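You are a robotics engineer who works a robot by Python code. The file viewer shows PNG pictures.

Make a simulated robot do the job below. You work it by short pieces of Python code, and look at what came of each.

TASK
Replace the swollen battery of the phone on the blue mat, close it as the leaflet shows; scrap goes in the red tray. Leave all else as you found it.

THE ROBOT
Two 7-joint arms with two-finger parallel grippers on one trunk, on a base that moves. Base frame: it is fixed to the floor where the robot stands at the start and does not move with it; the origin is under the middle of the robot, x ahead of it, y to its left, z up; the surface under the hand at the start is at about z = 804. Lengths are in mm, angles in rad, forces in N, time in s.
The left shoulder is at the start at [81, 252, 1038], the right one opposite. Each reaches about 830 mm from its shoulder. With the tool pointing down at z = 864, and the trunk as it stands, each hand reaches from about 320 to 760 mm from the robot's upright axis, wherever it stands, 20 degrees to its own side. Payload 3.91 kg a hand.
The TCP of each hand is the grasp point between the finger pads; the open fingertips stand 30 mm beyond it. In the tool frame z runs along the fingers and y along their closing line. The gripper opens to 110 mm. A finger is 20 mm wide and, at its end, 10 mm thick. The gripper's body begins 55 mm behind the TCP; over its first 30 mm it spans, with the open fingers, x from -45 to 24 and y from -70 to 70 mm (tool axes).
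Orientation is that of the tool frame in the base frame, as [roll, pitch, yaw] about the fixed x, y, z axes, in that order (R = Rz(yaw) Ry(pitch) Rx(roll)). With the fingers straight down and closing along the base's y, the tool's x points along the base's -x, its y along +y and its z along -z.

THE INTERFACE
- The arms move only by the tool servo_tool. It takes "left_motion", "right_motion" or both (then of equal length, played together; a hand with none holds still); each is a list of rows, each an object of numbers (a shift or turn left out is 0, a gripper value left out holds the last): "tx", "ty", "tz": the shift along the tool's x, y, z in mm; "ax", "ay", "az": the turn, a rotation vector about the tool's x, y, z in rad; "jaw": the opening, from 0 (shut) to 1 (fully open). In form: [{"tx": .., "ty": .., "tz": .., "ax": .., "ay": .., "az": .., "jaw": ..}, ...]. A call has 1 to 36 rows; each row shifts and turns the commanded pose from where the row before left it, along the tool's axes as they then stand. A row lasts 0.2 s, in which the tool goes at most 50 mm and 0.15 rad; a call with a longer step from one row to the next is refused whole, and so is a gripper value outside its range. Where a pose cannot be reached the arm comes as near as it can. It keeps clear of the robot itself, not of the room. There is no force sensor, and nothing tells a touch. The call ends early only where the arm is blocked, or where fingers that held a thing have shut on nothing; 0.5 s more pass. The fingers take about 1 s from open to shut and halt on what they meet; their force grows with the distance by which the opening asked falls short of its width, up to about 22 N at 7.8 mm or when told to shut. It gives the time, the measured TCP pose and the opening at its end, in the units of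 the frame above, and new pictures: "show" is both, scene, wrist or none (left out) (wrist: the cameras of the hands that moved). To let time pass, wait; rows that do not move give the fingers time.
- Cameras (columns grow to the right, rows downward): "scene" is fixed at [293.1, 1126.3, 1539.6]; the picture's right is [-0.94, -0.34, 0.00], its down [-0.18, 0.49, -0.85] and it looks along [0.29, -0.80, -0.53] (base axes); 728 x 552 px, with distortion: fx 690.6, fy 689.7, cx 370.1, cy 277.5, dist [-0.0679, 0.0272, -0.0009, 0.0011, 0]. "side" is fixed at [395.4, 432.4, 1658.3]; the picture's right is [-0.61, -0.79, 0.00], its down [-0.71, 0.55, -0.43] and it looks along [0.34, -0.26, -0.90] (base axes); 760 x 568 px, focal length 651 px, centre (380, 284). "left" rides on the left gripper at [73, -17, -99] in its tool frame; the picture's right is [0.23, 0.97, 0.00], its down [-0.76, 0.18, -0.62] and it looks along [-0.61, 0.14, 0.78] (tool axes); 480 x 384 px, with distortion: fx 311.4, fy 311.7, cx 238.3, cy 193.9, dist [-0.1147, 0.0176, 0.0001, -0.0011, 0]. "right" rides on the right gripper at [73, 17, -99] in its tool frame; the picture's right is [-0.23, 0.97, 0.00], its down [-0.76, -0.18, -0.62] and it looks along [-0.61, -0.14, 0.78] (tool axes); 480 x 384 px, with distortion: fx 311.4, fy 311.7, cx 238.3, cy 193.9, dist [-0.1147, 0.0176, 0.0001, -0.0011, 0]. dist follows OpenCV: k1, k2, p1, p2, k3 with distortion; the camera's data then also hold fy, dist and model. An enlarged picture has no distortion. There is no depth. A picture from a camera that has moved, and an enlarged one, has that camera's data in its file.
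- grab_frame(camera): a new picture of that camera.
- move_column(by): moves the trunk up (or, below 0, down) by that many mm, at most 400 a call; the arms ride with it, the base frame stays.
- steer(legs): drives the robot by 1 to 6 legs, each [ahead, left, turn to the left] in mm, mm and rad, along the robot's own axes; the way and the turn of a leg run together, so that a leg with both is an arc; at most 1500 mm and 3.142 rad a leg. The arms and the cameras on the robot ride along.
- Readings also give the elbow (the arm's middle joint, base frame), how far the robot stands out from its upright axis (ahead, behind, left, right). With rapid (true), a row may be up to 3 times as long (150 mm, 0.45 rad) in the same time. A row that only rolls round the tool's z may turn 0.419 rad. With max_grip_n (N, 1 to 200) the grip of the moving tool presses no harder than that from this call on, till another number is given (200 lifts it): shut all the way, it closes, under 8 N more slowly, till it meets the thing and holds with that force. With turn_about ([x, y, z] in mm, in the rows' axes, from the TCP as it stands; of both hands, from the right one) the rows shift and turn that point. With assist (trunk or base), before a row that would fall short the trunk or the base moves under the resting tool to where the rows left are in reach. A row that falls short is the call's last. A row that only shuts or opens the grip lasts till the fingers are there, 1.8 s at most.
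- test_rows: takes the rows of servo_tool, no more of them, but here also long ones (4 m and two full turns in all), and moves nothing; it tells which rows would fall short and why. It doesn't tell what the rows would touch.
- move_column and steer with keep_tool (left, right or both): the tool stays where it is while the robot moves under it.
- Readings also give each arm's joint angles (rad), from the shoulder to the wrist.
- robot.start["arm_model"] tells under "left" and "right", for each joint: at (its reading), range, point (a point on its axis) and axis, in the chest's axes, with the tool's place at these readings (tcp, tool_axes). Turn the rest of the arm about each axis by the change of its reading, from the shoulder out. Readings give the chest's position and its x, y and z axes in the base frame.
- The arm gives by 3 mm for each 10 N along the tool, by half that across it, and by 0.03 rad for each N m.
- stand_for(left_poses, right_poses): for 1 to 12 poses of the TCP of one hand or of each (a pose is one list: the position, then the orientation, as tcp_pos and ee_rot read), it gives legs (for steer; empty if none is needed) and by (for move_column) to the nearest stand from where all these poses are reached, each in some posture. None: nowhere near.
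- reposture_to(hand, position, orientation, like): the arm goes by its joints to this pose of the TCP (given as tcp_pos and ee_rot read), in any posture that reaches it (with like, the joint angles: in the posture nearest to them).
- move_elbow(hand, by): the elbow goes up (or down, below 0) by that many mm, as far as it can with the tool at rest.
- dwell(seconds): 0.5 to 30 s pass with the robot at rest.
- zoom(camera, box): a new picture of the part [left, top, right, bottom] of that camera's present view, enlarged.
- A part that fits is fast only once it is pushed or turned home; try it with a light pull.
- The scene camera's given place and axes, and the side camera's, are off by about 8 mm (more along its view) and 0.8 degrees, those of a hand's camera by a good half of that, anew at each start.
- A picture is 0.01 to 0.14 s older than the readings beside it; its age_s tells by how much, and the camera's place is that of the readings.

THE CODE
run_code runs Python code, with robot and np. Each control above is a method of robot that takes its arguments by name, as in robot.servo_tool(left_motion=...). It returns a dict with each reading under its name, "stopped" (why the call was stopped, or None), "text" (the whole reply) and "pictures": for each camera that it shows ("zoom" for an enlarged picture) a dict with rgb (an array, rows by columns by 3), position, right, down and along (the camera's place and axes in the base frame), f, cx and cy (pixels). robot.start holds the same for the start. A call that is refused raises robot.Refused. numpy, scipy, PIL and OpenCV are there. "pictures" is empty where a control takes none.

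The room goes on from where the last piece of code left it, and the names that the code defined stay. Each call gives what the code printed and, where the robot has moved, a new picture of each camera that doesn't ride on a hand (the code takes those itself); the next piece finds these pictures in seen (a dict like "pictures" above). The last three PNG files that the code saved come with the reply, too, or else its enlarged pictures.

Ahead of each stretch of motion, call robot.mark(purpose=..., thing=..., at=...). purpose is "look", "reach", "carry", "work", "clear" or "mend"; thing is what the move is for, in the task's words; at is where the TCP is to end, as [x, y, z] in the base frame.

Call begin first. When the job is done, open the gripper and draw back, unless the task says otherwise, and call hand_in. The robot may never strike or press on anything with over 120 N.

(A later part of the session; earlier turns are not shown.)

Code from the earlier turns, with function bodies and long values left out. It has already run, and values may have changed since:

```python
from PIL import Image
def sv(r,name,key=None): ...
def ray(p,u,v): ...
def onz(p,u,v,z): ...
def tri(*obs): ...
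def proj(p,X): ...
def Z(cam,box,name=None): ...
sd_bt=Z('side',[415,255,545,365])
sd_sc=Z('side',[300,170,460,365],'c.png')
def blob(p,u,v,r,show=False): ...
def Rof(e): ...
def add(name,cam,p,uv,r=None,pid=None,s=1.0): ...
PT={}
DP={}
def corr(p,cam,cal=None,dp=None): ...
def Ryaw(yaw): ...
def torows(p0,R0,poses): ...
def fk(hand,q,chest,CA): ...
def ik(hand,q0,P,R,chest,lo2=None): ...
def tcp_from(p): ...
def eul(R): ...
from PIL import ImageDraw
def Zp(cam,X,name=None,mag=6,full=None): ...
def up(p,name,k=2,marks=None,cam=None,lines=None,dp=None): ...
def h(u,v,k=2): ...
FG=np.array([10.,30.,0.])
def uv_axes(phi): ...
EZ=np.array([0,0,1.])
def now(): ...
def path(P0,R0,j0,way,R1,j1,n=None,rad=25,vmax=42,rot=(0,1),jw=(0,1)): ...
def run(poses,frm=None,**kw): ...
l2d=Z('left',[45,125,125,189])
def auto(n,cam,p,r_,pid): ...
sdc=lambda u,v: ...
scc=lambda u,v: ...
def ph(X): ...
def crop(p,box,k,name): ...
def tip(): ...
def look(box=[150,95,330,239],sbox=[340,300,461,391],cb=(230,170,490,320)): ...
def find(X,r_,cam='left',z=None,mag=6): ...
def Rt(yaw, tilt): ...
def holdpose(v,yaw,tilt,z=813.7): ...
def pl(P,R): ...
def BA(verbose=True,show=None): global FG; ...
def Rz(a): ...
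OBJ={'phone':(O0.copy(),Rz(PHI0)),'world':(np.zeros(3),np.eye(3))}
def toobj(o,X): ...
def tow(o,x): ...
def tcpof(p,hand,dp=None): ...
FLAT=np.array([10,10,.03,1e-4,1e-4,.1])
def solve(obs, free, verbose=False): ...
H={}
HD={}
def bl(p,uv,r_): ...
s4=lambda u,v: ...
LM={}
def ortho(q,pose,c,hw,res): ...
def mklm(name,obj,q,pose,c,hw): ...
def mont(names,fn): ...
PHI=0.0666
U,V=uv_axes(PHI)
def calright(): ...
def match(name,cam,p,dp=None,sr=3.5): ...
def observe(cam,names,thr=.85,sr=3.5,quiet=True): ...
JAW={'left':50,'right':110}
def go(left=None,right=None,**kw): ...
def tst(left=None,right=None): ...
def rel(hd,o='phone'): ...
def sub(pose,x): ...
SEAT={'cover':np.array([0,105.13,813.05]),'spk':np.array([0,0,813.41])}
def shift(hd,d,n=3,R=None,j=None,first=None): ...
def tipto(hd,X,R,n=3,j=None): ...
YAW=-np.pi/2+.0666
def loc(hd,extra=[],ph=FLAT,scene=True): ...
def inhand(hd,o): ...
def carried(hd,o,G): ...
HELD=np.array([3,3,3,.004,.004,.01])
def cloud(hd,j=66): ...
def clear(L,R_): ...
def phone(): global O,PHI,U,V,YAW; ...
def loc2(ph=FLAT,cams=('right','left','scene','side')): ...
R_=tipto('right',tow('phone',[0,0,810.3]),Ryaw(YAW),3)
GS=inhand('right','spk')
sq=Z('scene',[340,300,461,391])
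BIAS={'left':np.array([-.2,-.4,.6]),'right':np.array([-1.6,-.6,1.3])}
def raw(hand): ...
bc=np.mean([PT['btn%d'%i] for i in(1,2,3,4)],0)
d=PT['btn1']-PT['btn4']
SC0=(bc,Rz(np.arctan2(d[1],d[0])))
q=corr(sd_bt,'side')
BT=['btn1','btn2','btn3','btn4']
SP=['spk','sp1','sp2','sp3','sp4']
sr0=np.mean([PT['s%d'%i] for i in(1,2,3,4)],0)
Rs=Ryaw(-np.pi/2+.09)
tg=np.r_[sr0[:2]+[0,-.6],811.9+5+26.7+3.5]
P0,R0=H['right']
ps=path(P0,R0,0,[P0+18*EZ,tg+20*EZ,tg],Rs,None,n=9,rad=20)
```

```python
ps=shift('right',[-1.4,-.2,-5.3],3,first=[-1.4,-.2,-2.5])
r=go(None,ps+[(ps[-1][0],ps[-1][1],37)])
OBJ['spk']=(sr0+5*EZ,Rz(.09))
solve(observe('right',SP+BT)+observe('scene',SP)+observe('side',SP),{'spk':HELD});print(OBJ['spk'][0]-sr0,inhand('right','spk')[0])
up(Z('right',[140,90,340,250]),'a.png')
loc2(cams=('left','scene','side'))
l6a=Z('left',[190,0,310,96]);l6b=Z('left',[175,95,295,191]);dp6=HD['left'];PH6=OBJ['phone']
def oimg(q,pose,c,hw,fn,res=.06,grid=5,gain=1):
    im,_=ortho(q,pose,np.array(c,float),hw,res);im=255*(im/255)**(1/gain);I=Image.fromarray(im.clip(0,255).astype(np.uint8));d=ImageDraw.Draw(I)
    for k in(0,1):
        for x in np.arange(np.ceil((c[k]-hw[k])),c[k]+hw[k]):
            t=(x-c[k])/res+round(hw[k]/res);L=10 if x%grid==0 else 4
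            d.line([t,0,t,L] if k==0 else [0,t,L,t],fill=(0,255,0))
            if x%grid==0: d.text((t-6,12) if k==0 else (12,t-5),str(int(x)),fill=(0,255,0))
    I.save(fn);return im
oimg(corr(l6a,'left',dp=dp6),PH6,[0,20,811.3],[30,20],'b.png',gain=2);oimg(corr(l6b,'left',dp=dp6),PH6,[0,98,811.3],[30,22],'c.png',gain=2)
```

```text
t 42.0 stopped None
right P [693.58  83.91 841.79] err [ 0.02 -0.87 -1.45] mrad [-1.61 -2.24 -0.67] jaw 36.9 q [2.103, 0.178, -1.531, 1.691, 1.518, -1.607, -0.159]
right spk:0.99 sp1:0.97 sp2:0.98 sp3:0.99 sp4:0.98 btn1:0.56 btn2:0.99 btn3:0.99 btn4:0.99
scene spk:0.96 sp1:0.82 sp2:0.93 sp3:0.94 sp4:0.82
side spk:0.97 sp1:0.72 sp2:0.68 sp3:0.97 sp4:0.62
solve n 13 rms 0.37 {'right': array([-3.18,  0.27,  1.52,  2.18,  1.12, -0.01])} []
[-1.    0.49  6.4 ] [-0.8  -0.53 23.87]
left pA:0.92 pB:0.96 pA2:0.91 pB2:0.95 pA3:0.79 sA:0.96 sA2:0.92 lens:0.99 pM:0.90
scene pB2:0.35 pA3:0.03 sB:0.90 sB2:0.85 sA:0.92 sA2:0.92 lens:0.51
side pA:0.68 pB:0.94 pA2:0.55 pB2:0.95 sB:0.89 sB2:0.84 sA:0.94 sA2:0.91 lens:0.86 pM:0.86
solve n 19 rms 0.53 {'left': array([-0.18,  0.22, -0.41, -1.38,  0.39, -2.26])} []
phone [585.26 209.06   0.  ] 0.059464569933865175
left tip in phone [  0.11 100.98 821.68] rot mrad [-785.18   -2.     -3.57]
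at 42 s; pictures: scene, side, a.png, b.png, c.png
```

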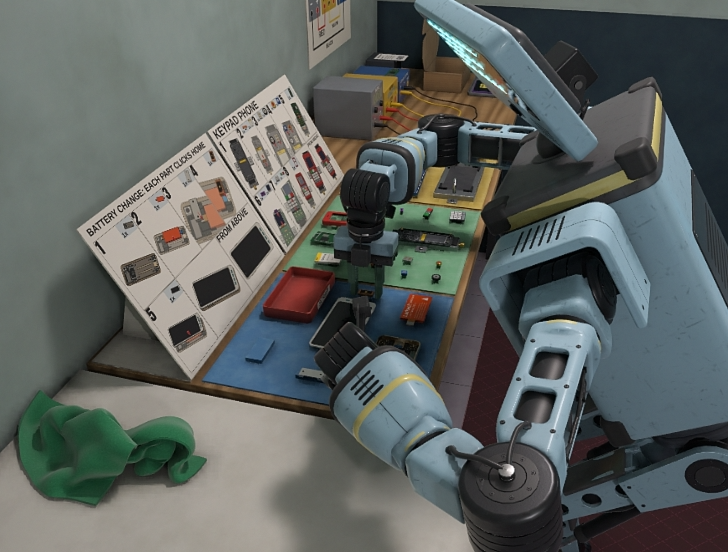

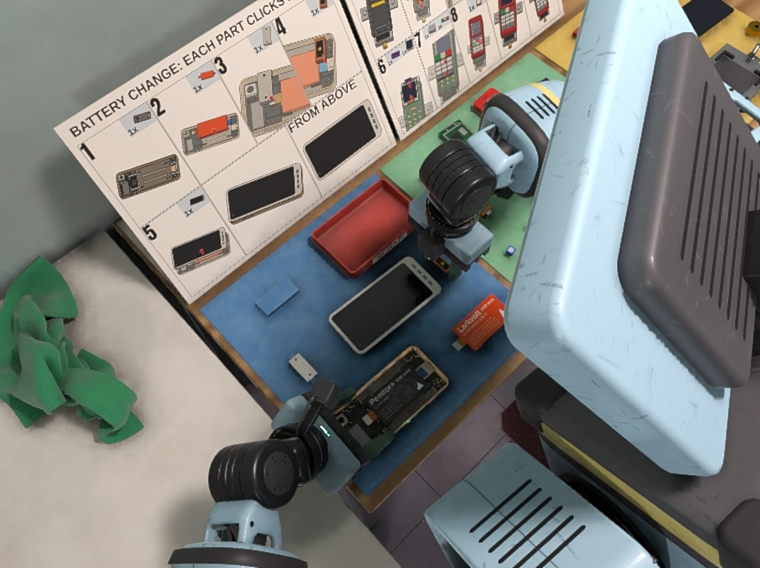

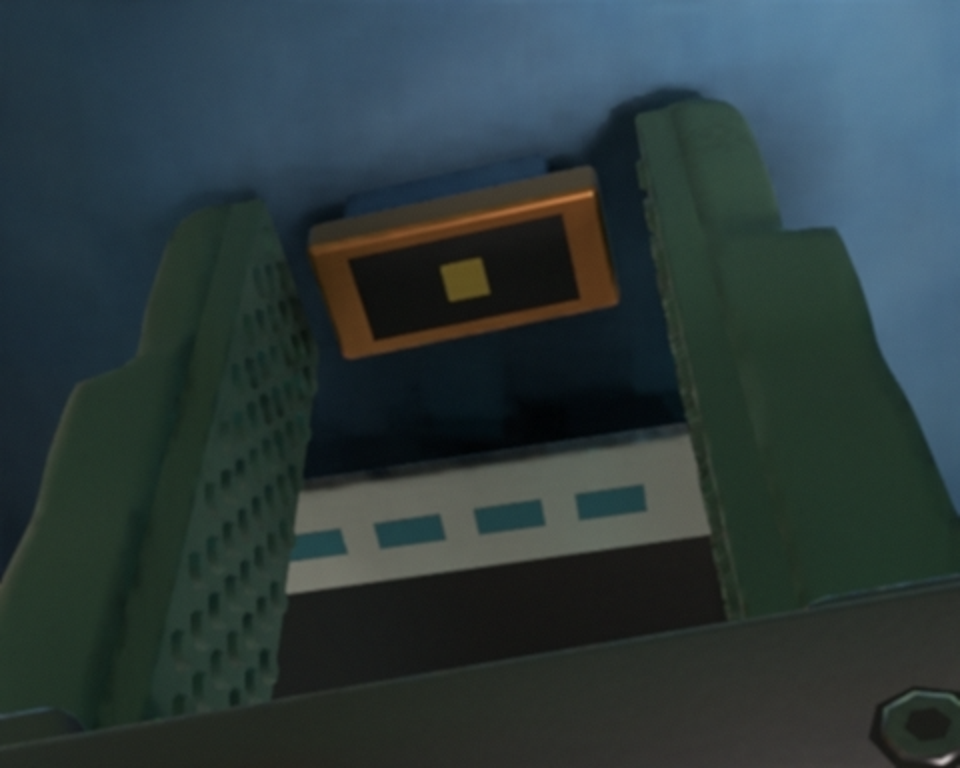

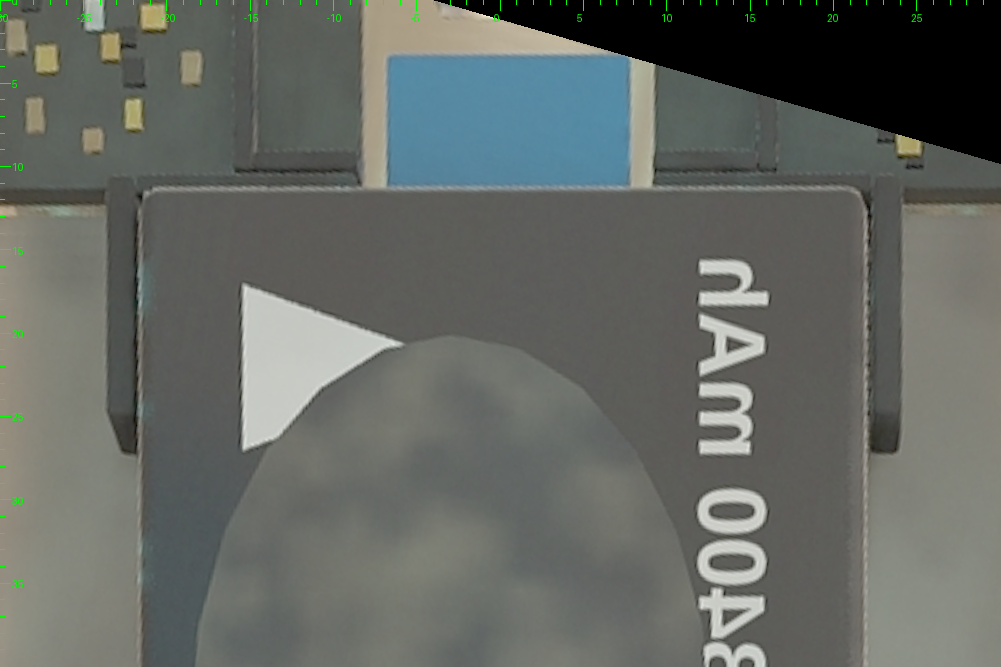

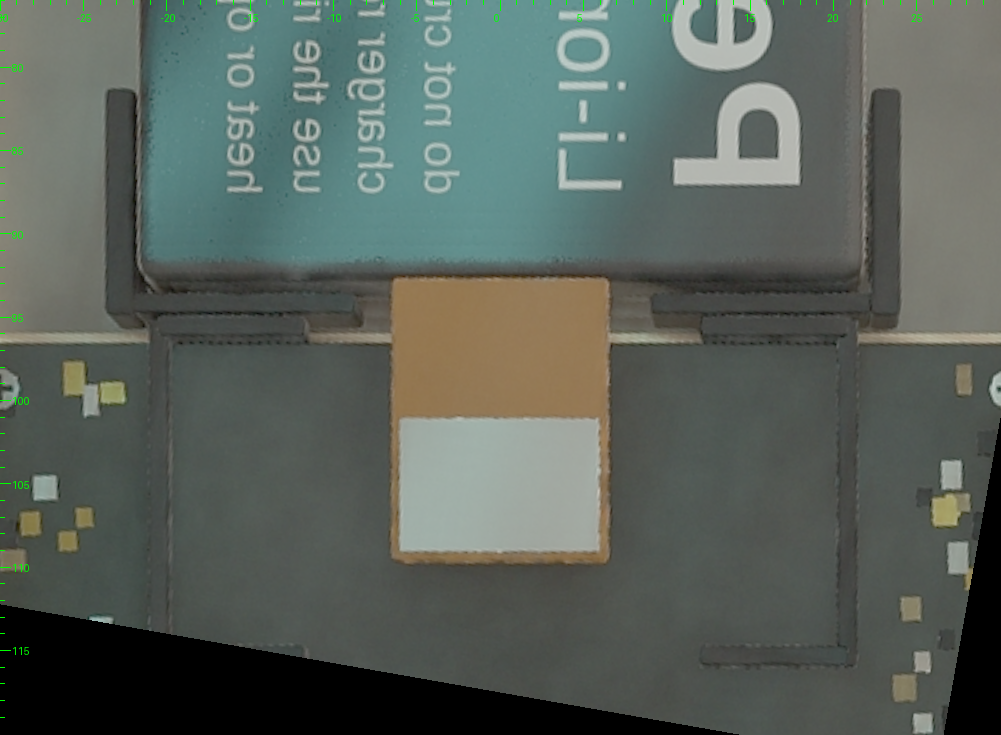

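```python
qa=corr(l6a,'left',dp=dp6);qb=corr(l6b,'left',dp=dp6)
mklm('o1','phone',qa,PH6,[-13,20,811.5],[4,4.5]);mklm('o2','phone',qa,PH6,[14,20,811.5],[3.5,6]);mklm('o3','phone',qb,PH6,[13,83,811.5],[6,5.5]);mklm('o4','phone',qb,PH6,[-9,83,811.5],[8,5.5])
SEATED=['o1','o2','o3','o4']
P0,R0=H['right'];rt=tow('phone',[0,50,849])
ps=path(P0,R0,37,[P0+24*EZ,rt+18*EZ-4*V,rt],Ryaw(YAW),48,n=9,rad=20,jw=(.12,.7))
clear([H['left']],ps)
if tst(None,ps):
    robot.mark(purpose='reach',thing='swollen battery',at=[float(x) for x in tow('phone',[0,50,837.3])])
    r=go(None,ps)
    loc2(cams=('right','left','scene','side'),ph=FLAT*[.03,.03,1,1,1,.03])
    up(Z('left',[150,0,370,176]),'a.png');up(Z('right',[110,30,390,254]),'b.png')
```

```text
clearance [195, 194, 167, 133, 99, 65, 36, 23, 22]
low L [814, 814, 814, 814, 814, 814, 814, 814, 814] low R [819, 834, 836, 836, 836, 836, 836, 825, 819]
9 right hand would fall short: row 7, 8 (row 7: the arm would meet the robot's body; short by 17.0 mm and 0.0 rad; no clear posture reaches the last pose from here; it does with the base 71.0 mm ahead and 71.0 to the left; it does with the tool turned by [0.175, 0.192, 0.0] rad about the base axes; with assist the robot looks for a place from which the rows are in reach)
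at 42 s; pictures: scene, side
```

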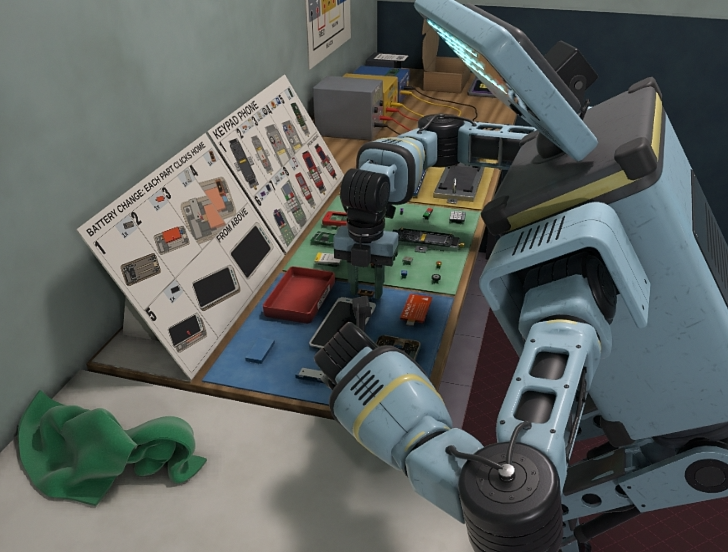

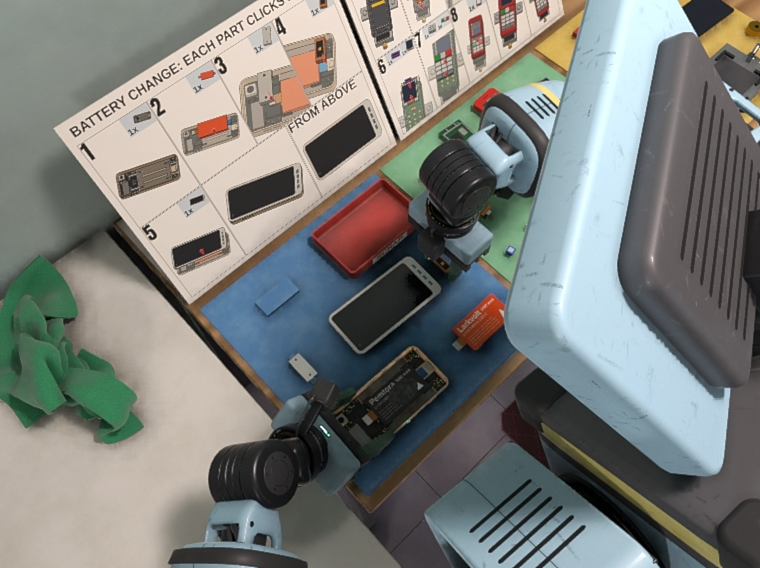

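```python
def tp(X,R): return (np.array(X,float)-R@[0,0,30],R,None)
for v,t in [(38,0),(44,-.08),(50,-.1),(50,-.15),(50,-.2),(65,-.2),(65,-.28)]:
    R=Rt(YAW,t);print(v,t,end=' ')
    tst(None,[(P0+24*EZ,R0,None),tp(tow('phone',[0,v,840]),R),tp(tow('phone',[0,v,807]),R),tp(tow('phone',[0,v,835]),R)])
q=corr(sd_sc,'side');trs=Z('scene',[250,250,371,341],'b.png');trd=Z('side',[305,172,445,282],'a.png')
```

```text
38 0 4 right hand would fall short: row 2, 3, 4 (row 2: the arm would meet the robot's body; short by 17.0 mm and 0.0 rad; the last pose is in reach with the trunk moved by 100.0 mm; with assist the robot looks for a place from which the rows are in reach)
44 -0.08 4 every row is in reach
50 -0.1 4 right hand would fall short: row 2, 4 (row 2: the arm would meet the robot's body; short by 5.0 mm and 0.0 rad; the last pose is in reach with the trunk moved by 50.0 mm; with assist the robot looks for a place from which the rows are in reach)
50 -0.15 4 every row is in reach
50 -0.2 4 every row is in reach
65 -0.2 4 every row is in reach
65 -0.28 4 every row is in reach
at 42 s; pictures: scene, side, b.png, a.png
```

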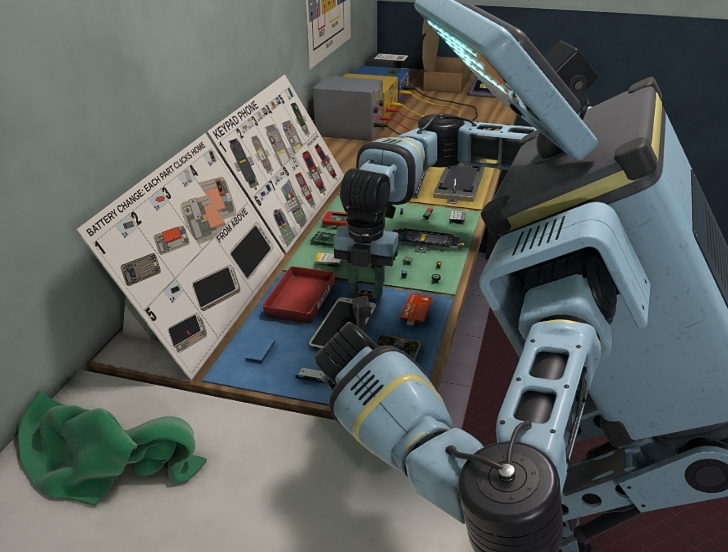

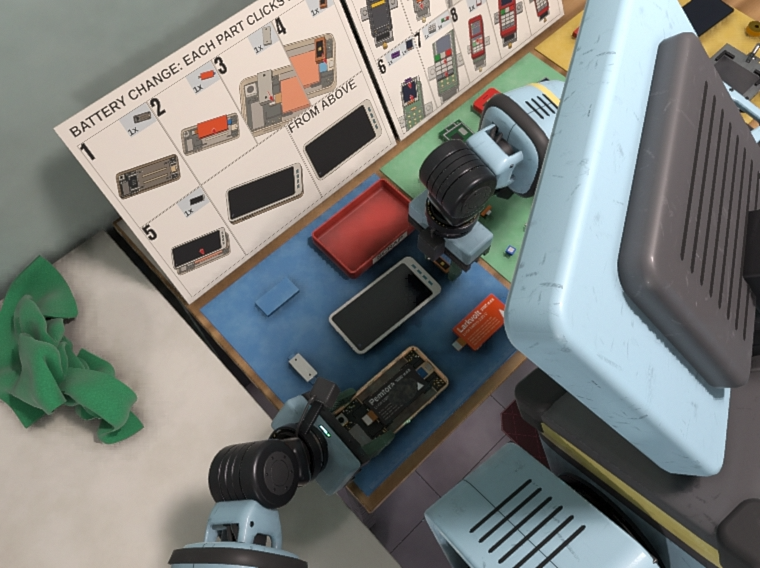

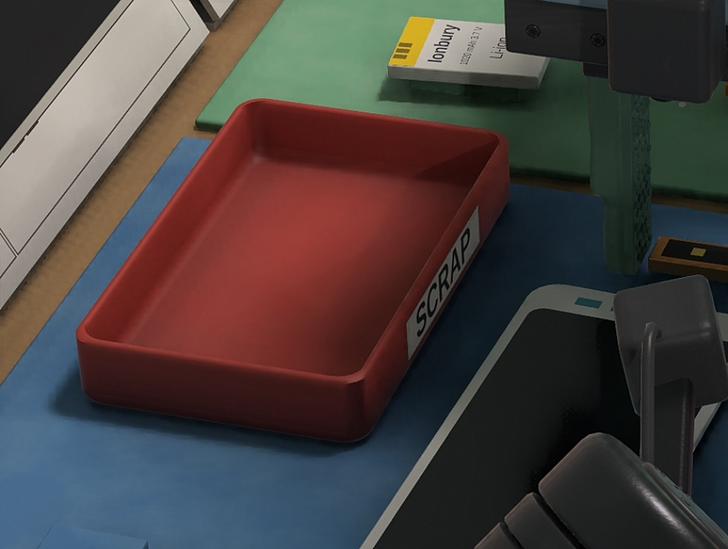

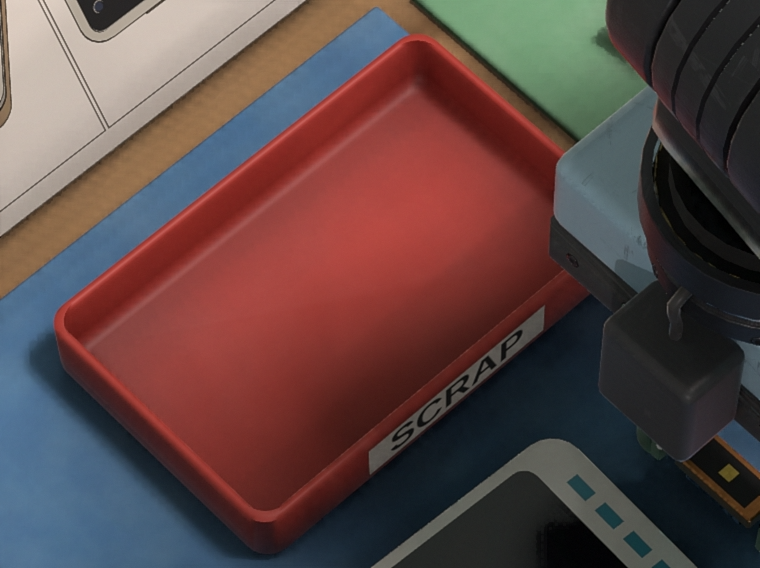

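```python
qs=corr(trs,'scene');qd=corr(trd,'side')
tc=[tri((qs,*a),(qd,*b)) for a,b in(((82,336),(60,320)),((250,101),(417,37)),((356,379),(265,516)))];print(tc)
zt=np.mean([t[0][2] for t in tc]);c4=onz(qs,500,135,zt);print(c4)
TRC=np.mean([t[0] for t in tc]+[c4],0);d=tc[0][0]-tc[1][0]+tc[2][0]-c4;TRY=np.arctan2(-d[0],d[1]);print(TRC,TRY)
RB=Rt(YAW,-.15)
P0,R0=H['right'];rt=tp(tow('phone',[0,50,820]),RB)[0]
ps=path(P0,R0,37,[P0+24*EZ,rt+18*EZ-4*V,rt],RB,48,n=9,rad=20,jw=(.12,.7),rot=(.1,.7))
if tst(None,ps):
    robot.mark(purpose='reach',thing='swollen battery',at=[float(x) for x in rt-12*EZ])
    r=go(None,ps)
    loc2(cams=('right','left','scene','side'),ph=FLAT*[.03,.03,1,1,1,.03])
    up(Z('left',[150,0,370,176]),'a.png');up(Z('right',[110,30,390,254]),'b.png')
```

```text
[(array([846.69, 208.09, 828.12]), [0.015393328892362779, 0.015393328892506565]), (array([859.23,  66.52, 829.07]), [0.1114347496841387, 0.11143474968398874]), (array([758.76, 200.37, 828.25]), [0.34464493664612417, 0.344644936646201])]
[772.69  57.2  828.48]
[809.34 133.04 828.48] 0.09270725992452229
9 every row is in reach
t 44.2 stopped None
right P [584.52 254.28 851.  ] err [ 1.98 -0.24  1.33] mrad [-2.58 -0.19  3.17] jaw 49.1 q [2.087, -0.244, -1.517, 1.566, 1.48, -1.496, 0.162]
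right pA:0.39 pB:0.95 pA2:0.61 pB2:0.97 pA3:0.30 sB:0.89 sB2:0.84 sA2:0.95 lens:0.71 pM:0.91 o1:0.98 o2:0.97 o3:0.96 o4:0.79
left pA:0.92 pB:0.95 pA2:0.92 pB2:0.95 pA3:0.81 sA:0.95 sA2:0.91 lens:0.99 pM:0.92 o1:1.00 o2:0.99 o3:0.98 o4:0.82
scene pA2:-0.01 pB2:0.34 pA3:0.03 sB:0.87 sB2:0.79 sA:0.62 sA2:0.44 o1:0.66 o2:0.23
side pA:0.65 pB:0.95 pA2:0.33 pB2:0.95 pA3:0.36 sB:0.18 sA:0.26 sA2:0.15 lens:0.86 pM:0.88 o1:0.61 o2:0.31 o3:0.96 o4:0.82
solve n 25 rms 0.51 {'left': array([-0.24,  0.21, -0.42, -1.39,  0.39, -1.4 ]), 'right': array([-2.12, -2.14,  0.57,  2.47,  0.72, -0.44])} []
phone [585.37 208.99   0.  ] 0.06041127508098578
right tip in phone [  1.25  48.42 820.81] rot mrad [149.95   0.68   1.74]
left tip in phone [  0.12 100.92 821.67] rot mrad [-785.44   -1.45   -5.01]
at 44 s; pictures: scene, side, a.png, b.png
```

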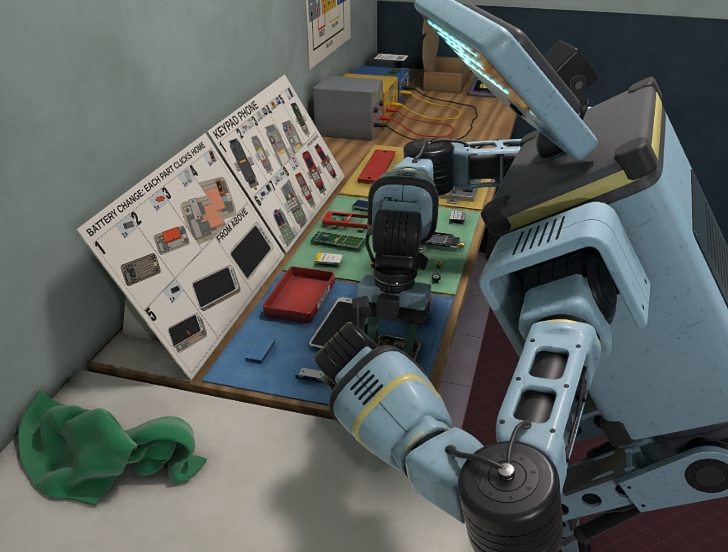

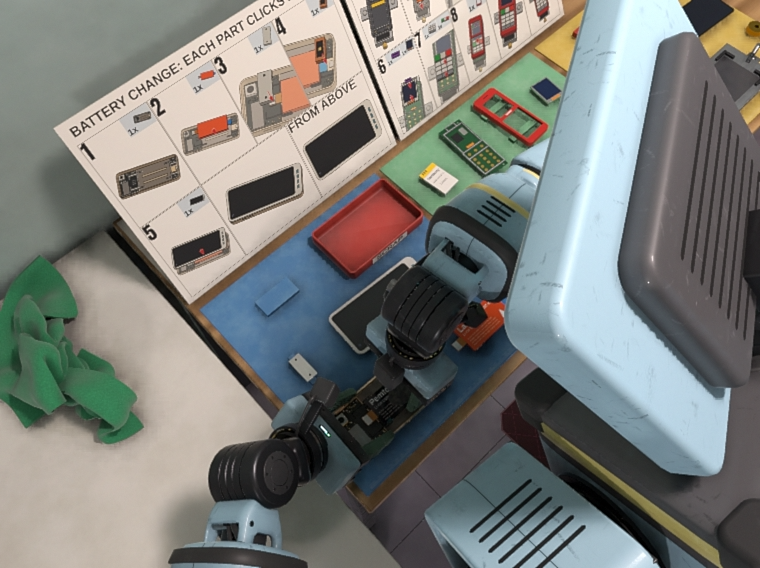

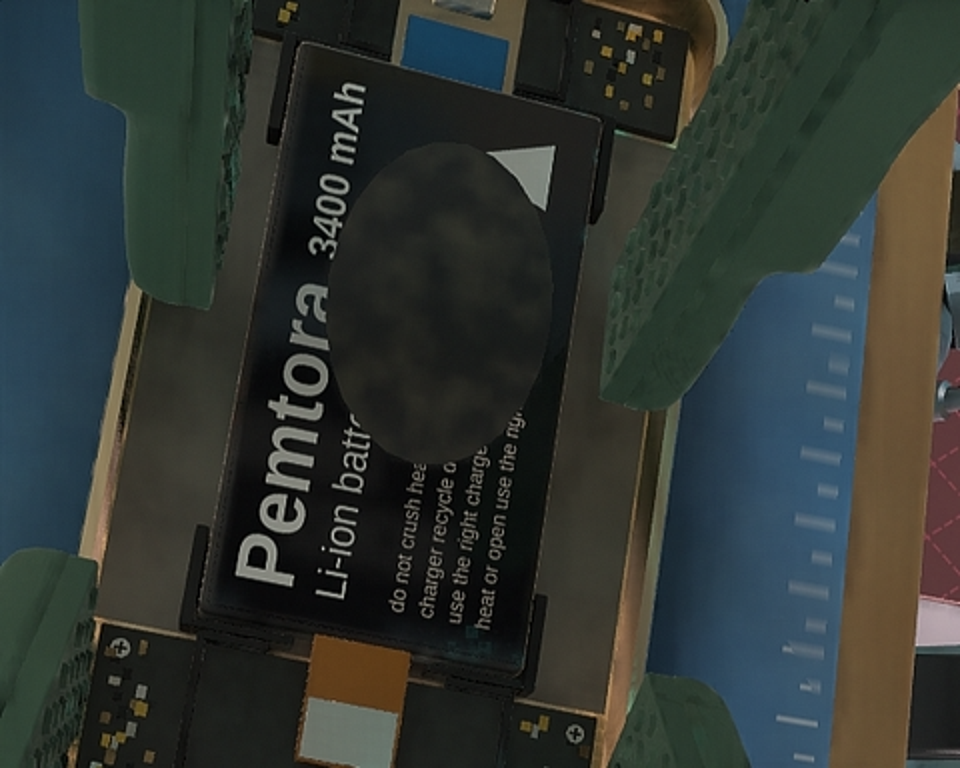

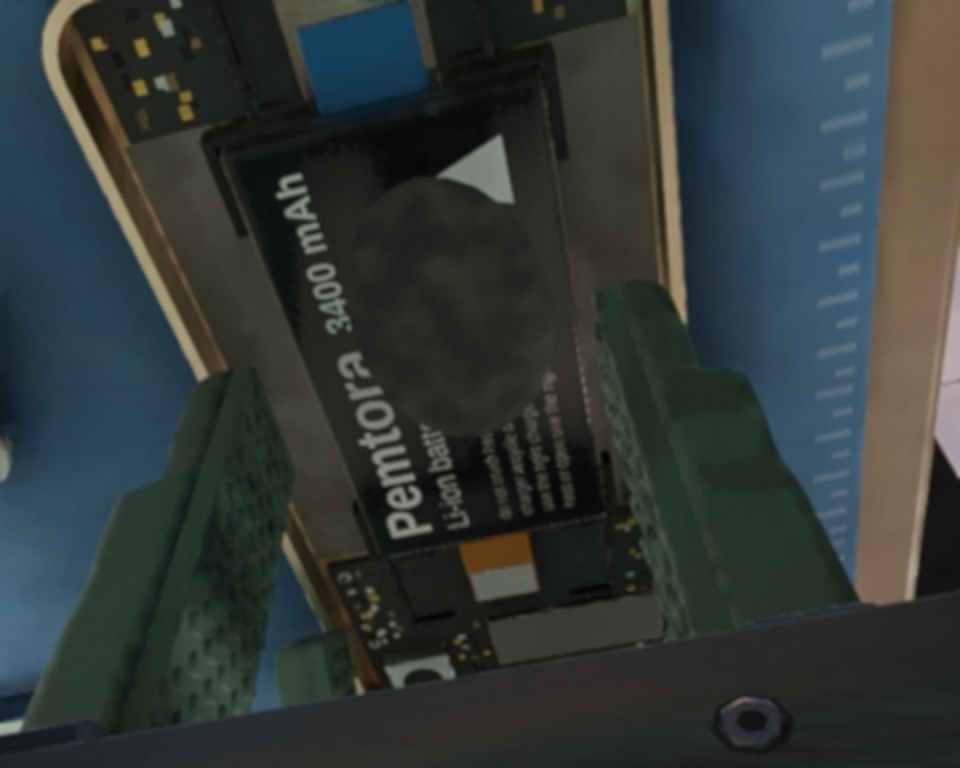

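```python
ql=corr(Z('left',[150,0,370,176]),'left',dp=HD['left']);qr=corr(Z('right',[110,30,390,254]),'right',dp=HD['right'])
for a,b in (((672,146),(636,14)),((405,15),(297,30)),((509,42),(411,2))):
    X,e=tri((ql,*h(*a)),(qr,*h(*b)));print(toobj('phone',X),e)
P,R=H['right']
for y in(-1,1): print(proj(ql,P+R@[-FG[0],y*(JAW['right']/2+FG[2]),30])[0]*2+.5)
RB=Rt(YAW,-.15)
r=go(None,tipto('right',tow('phone',[0,49,808.6]),RB,4))
loc2(cams=('right','left','scene','side'),ph=FLAT*[.03,.03,1,1,1,.03])
up(Z('left',[150,0,370,176]),'a.png');up(Z('right',[110,30,390,254]),'b.png')
```

```text
[-34.39   8.73 806.23] [0.5558637346532531, 0.5558637346532501]
[  7.59   0.09 806.93] [0.3984992277132903, 0.3984992277135086]
[ -7.48   0.28 807.38] [0.11332810664540056, 0.11332810664527314]
[211.01 310.08]
[596.99 397.49]
t 45.5 stopped None
right P [582.28 253.06 839.08] err [-0.39 -0.39  0.81] mrad [-0.45  0.64  1.86] jaw 48.8 q [2.068, -0.243, -1.536, 1.573, 1.461, -1.48, 0.168]
right pA:0.55 pB:0.97 pB2:0.97 pA3:0.68 sB:0.90 sB2:0.84 sA:0.95 sA2:0.93 o1:0.99 o2:0.98 o3:0.97 o4:0.77
left pA:0.92 pB:0.96 pA2:0.93 pB2:0.95 pA3:0.81 sA:0.39 sA2:0.90 lens:0.99 pM:0.92 o1:1.00 o2:1.00 o3:0.98 o4:0.78
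scene pB2:0.35 pA3:0.03 sB:0.87 sB2:0.78 sA:0.18 sA2:0.26 o1:0.70 o2:0.23
side pA:0.66 pB:0.93 pA2:0.47 pB2:0.94 pA3:0.30 sB:0.18 lens:0.85 pM:0.90 o1:0.69 o3:0.96 o4:0.84
solve n 24 rms 0.51 {'left': array([-0.26,  0.18, -0.43, -1.39,  0.38, -1.24]), 'right': array([-2.39, -0.87,  1.2 ,  1.81,  0.47, -0.57])} []
phone [585.39 208.95   0.  ] 0.06066898429019971
right tip in phone [ -1.24  48.65 809.47] rot mrad [151.46   1.11   0.96]
left tip in phone [  0.12 100.92 821.66] rot mrad [-785.49   -1.41   -5.  ]
at 45 s; pictures: scene, side, a.png, b.png
```

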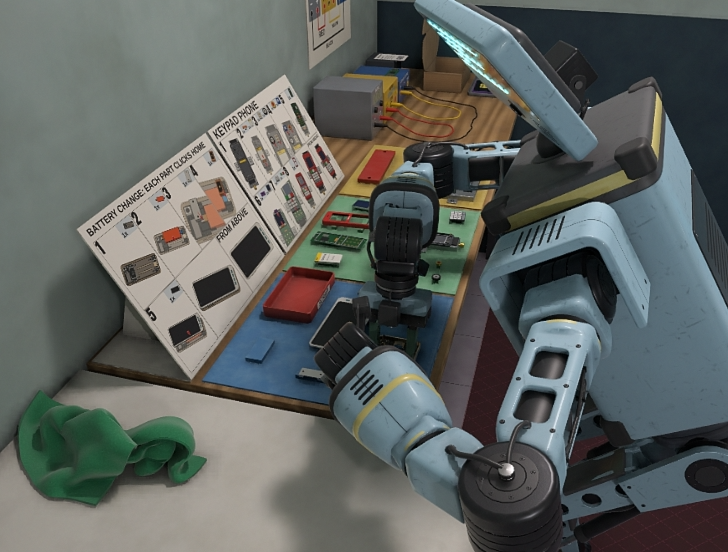

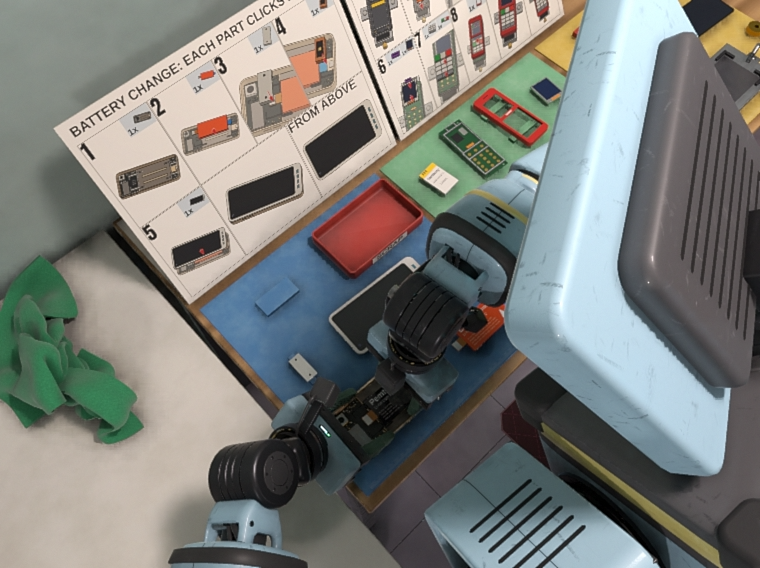

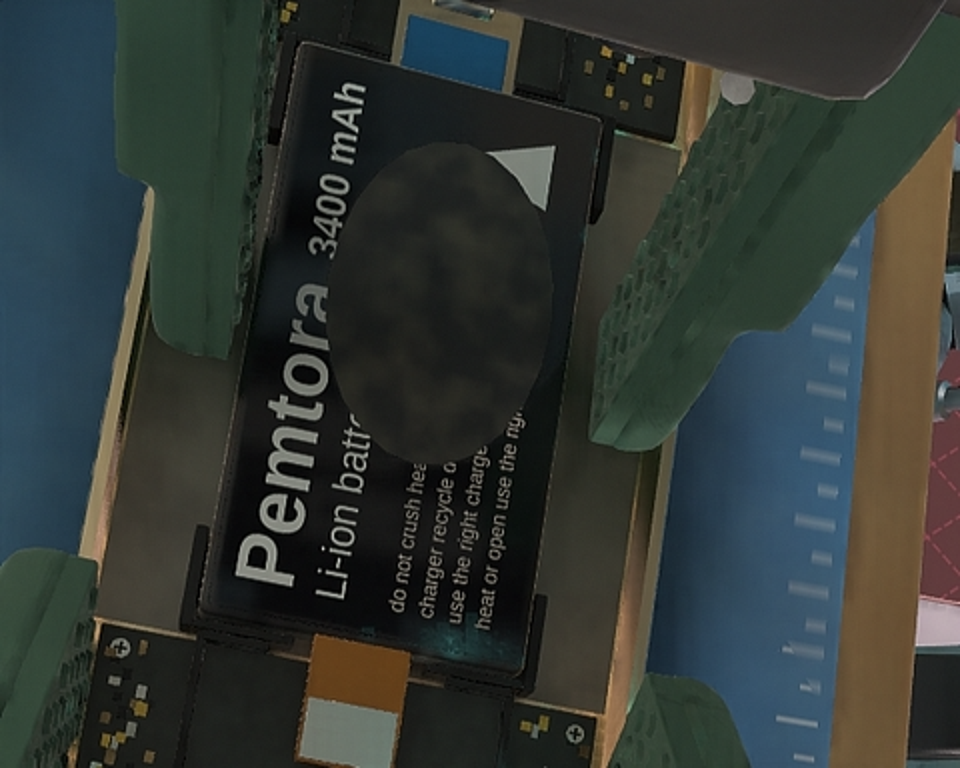

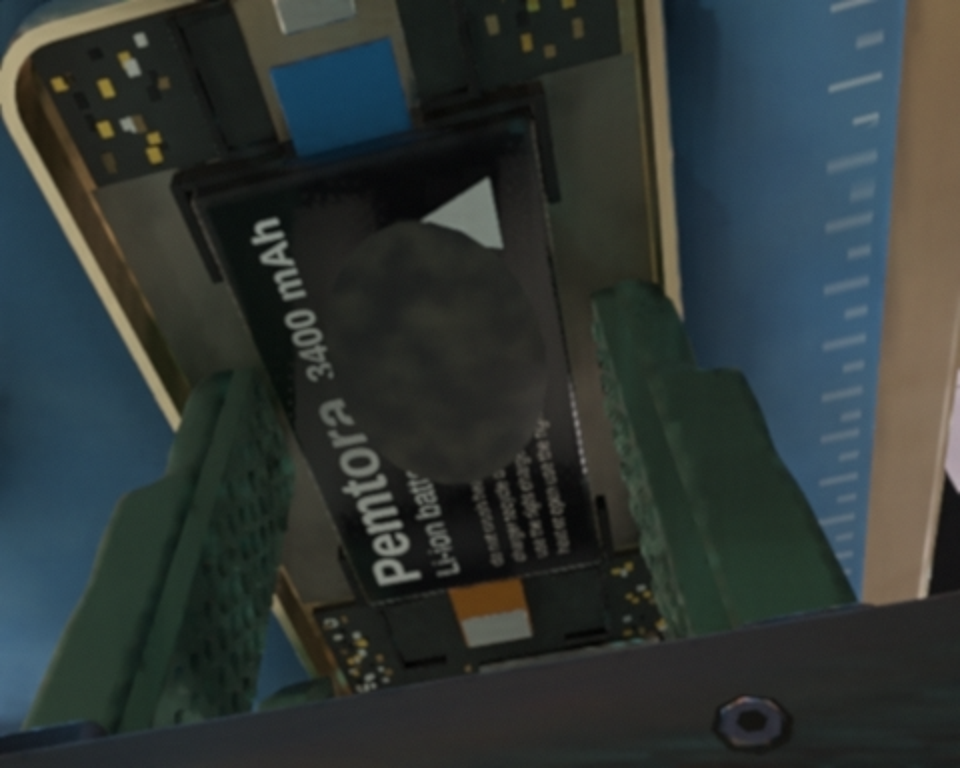

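```python
ps=tipto('right',tow('phone',[-.3,48.7,808.3]),RB,2)
r=go(None,ps+[(ps[-1][0],ps[-1][1],0)],max_grip_n=15)
t=loc2(cams=('right','left','scene','side'))[0]
SEAT['bat']=np.array([.05,51.7,811.5]);OBJ['old']=sub(OBJ['phone'],SEAT['bat']);GO=inhand('right','old');print(GO[0])
if 40<JAW['right']<45 and t[2]<809.3:
    ps=shift('right',11*EZ,6)
    robot.mark(purpose='work',thing='swollen battery',at=[float(x) for x in ps[-1][0]])
    r=go(None,ps)
up(Z('left',[130,0,390,208]),'a.png');up(Z('right',[110,30,390,254]),'b.png');Z('side',[325,350,452,445],'c.png')
```

```text
t 46.5 stopped None
right P [583.03 254.46 837.89] err [ 0.63  1.37 -0.08] mrad [-1.71 -0.93  2.9 ] jaw 43.3 q [2.066, -0.243, -1.538, 1.569, 1.457, -1.478, 0.164]
right pA:0.43 pB:0.96 pA2:0.43 pB2:0.97 sB:0.89 sB2:0.85 sA:0.95 sA2:0.94 pM:0.13 o1:0.99 o2:0.98 o3:0.97 o4:0.77
left pA:0.92 pB:0.96 pA2:0.92 pB2:0.95 pA3:0.80 sA:0.15 sA2:0.66 lens:0.99 pM:0.91 o1:1.00 o2:0.99 o3:0.98 o4:0.80
scene pA2:-0.01 pB2:0.35 pA3:0.06 sB:0.86 sB2:0.76 sA:0.38 sA2:0.30 o1:0.59 o2:0.24
side pA:0.66 pB:0.94 pA2:0.35 pB2:0.95 sB:0.17 sA2:0.06 lens:0.85 pM:0.89 o3:0.97 o4:0.82
solve n 23 rms 0.55 {'left': array([-0.34,  0.1 , -0.4 , -0.97,  0.17, -1.32]), 'right': array([-1.95, -2.38,  0.91,  2.44,  0.41, -0.94])} []
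phone [585.39 208.92   0.  ] 0.060768669654840006
right tip in phone [  0.03  48.52 808.04] rot mrad [150.73  -0.43   1.64]
left tip in phone [  0.12 100.91 821.67] rot mrad [-785.16   -1.86   -5.24]
[-3.66 -0.03 27.06]
t 47.8 stopped None
right P [582.48 254.2  846.24] err [-0.25  1.32 -2.47] mrad [-3.16 -1.54  1.48] jaw 43.2 q [2.079, -0.244, -1.522, 1.571, 1.468, -1.492, 0.168]
at 48 s; pictures: scene, side, a.png, b.png, c.png
```

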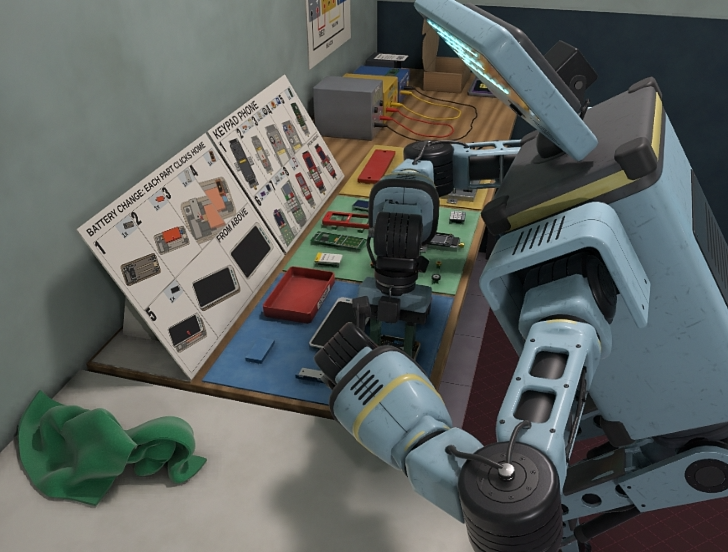

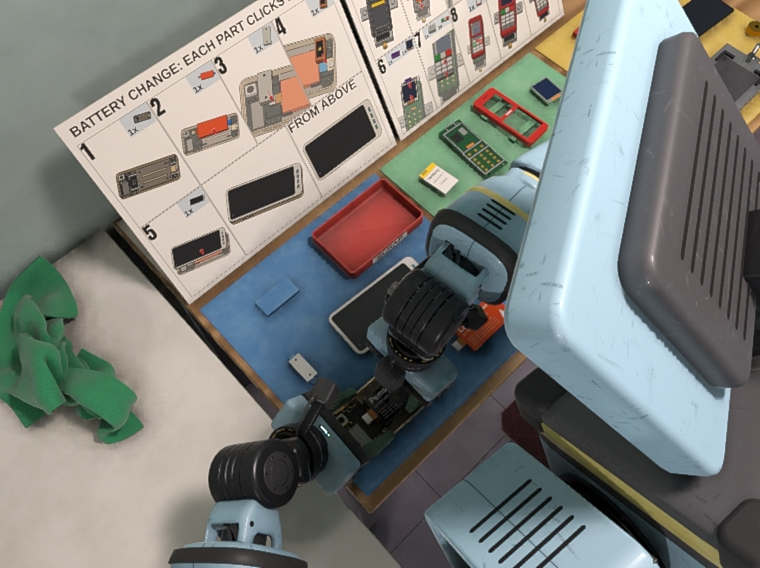

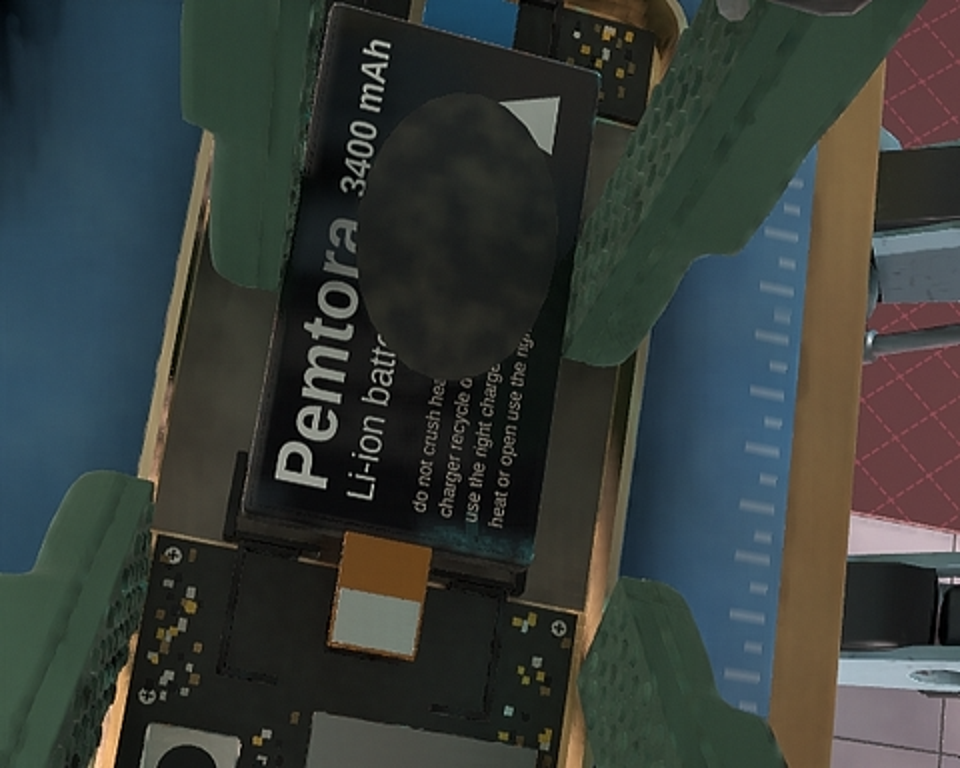

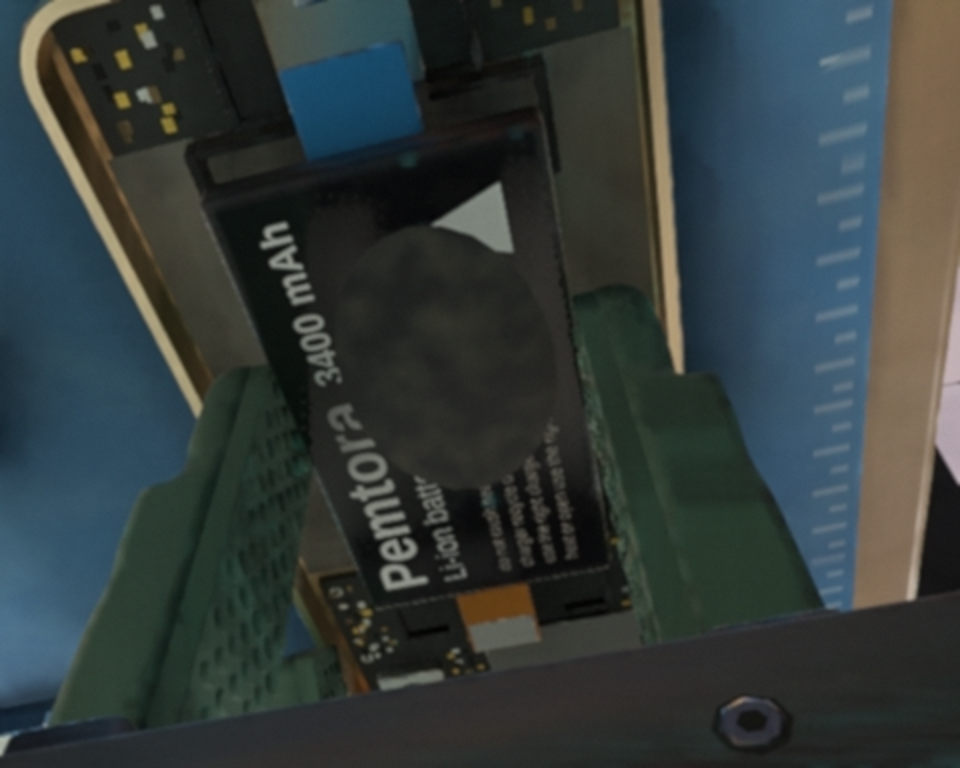

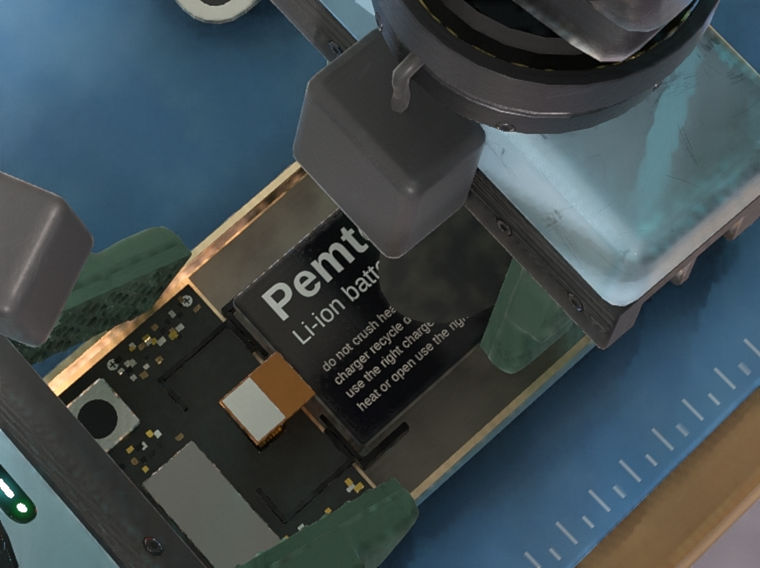

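```python
D=corr(robot.start['pictures']['side'],'side');S=corr(robot.start['pictures']['scene'],'scene')
print('leaflet',tri((D,397,143),(S,284,253))[0],tri((D,55,129),(S,78,228))[0],tri((D,188,303),(S,190,378))[0])
for n in['o1','o2','o3','o4']: o_,c,hw,T=LM[n];LM[n]=('old',c-SEAT['bat'],hw,T)
SEATED=[]
TRP=(np.r_[TRC[:2],0],Rz(TRY));RT=Rz(TRY-PHI)@RB
P0,R0=H['right'];rt=tp(tow(TRP,[-2,-6,813.5]),RT)[0]
ps=path(P0,R0,0,[P0+28*EZ-5*V,rt+36*EZ,rt],RT,None,n=12,rad=20)
clear([H['left']],ps)
if tst(None,ps+[(rt-5*EZ,RT,None)]):
    robot.mark(purpose='carry',thing='swollen battery',at=[float(x) for x in rt-4.5*EZ])
    r=go(None,ps)
    carried('right','old',GO);ON=['o1','o2','o3','o4']
    solve(observe('right',ON)+observe('scene',ON,sr=5)+observe('side',ON,sr=5),{'old':HELD*[1,1,1,5,2,1]});print(toobj(TRP,OBJ['old'][0]),inhand('right','old')[0])
    up(Z('right',[90,0,410,256]),'a.png');Z('scene',[240,245,361,336],'b.png');up(Z('left',[130,0,390,208]),'c.png')
```

```text
leaflet [911.29  -4.9  811.12] [1020.44  424.78 1066.05] [875.45 412.2  809.06]
clearance [35, 39, 54, 75, 93, 114, 140, 171, 202, 210, 203, 201]
low L [814, 814, 814, 814, 814, 814, 814, 814, 814, 814, 814, 814] low R [820, 834, 843, 844, 844, 845, 846, 846, 847, 832, 817, 812]
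13 every row is in reach
t 50.7 stopped None
right P [808.76 121.   842.4 ] err [ 0.44 -1.42 -0.76] mrad [-1.16  2.46 -0.98] jaw 43.2 q [2.066, 0.01, -1.445, 1.11, 1.518, -1.517, -0.581]
right o1:0.99 o2:0.99 o3:0.95 o4:0.71
scene o2:0.98 o3:0.96 o4:0.64
side o2:0.53 o3:0.93 o4:0.71
solve n 6 rms 0.56 {'right': array([-2.06, -1.12,  1.17,  0.61,  1.34, -1.43])} []
[ -2.21  -4.49 815.95] [-3.86 -0.06 27.24]
at 51 s; pictures: scene, side, a.png, b.png, c.png
```

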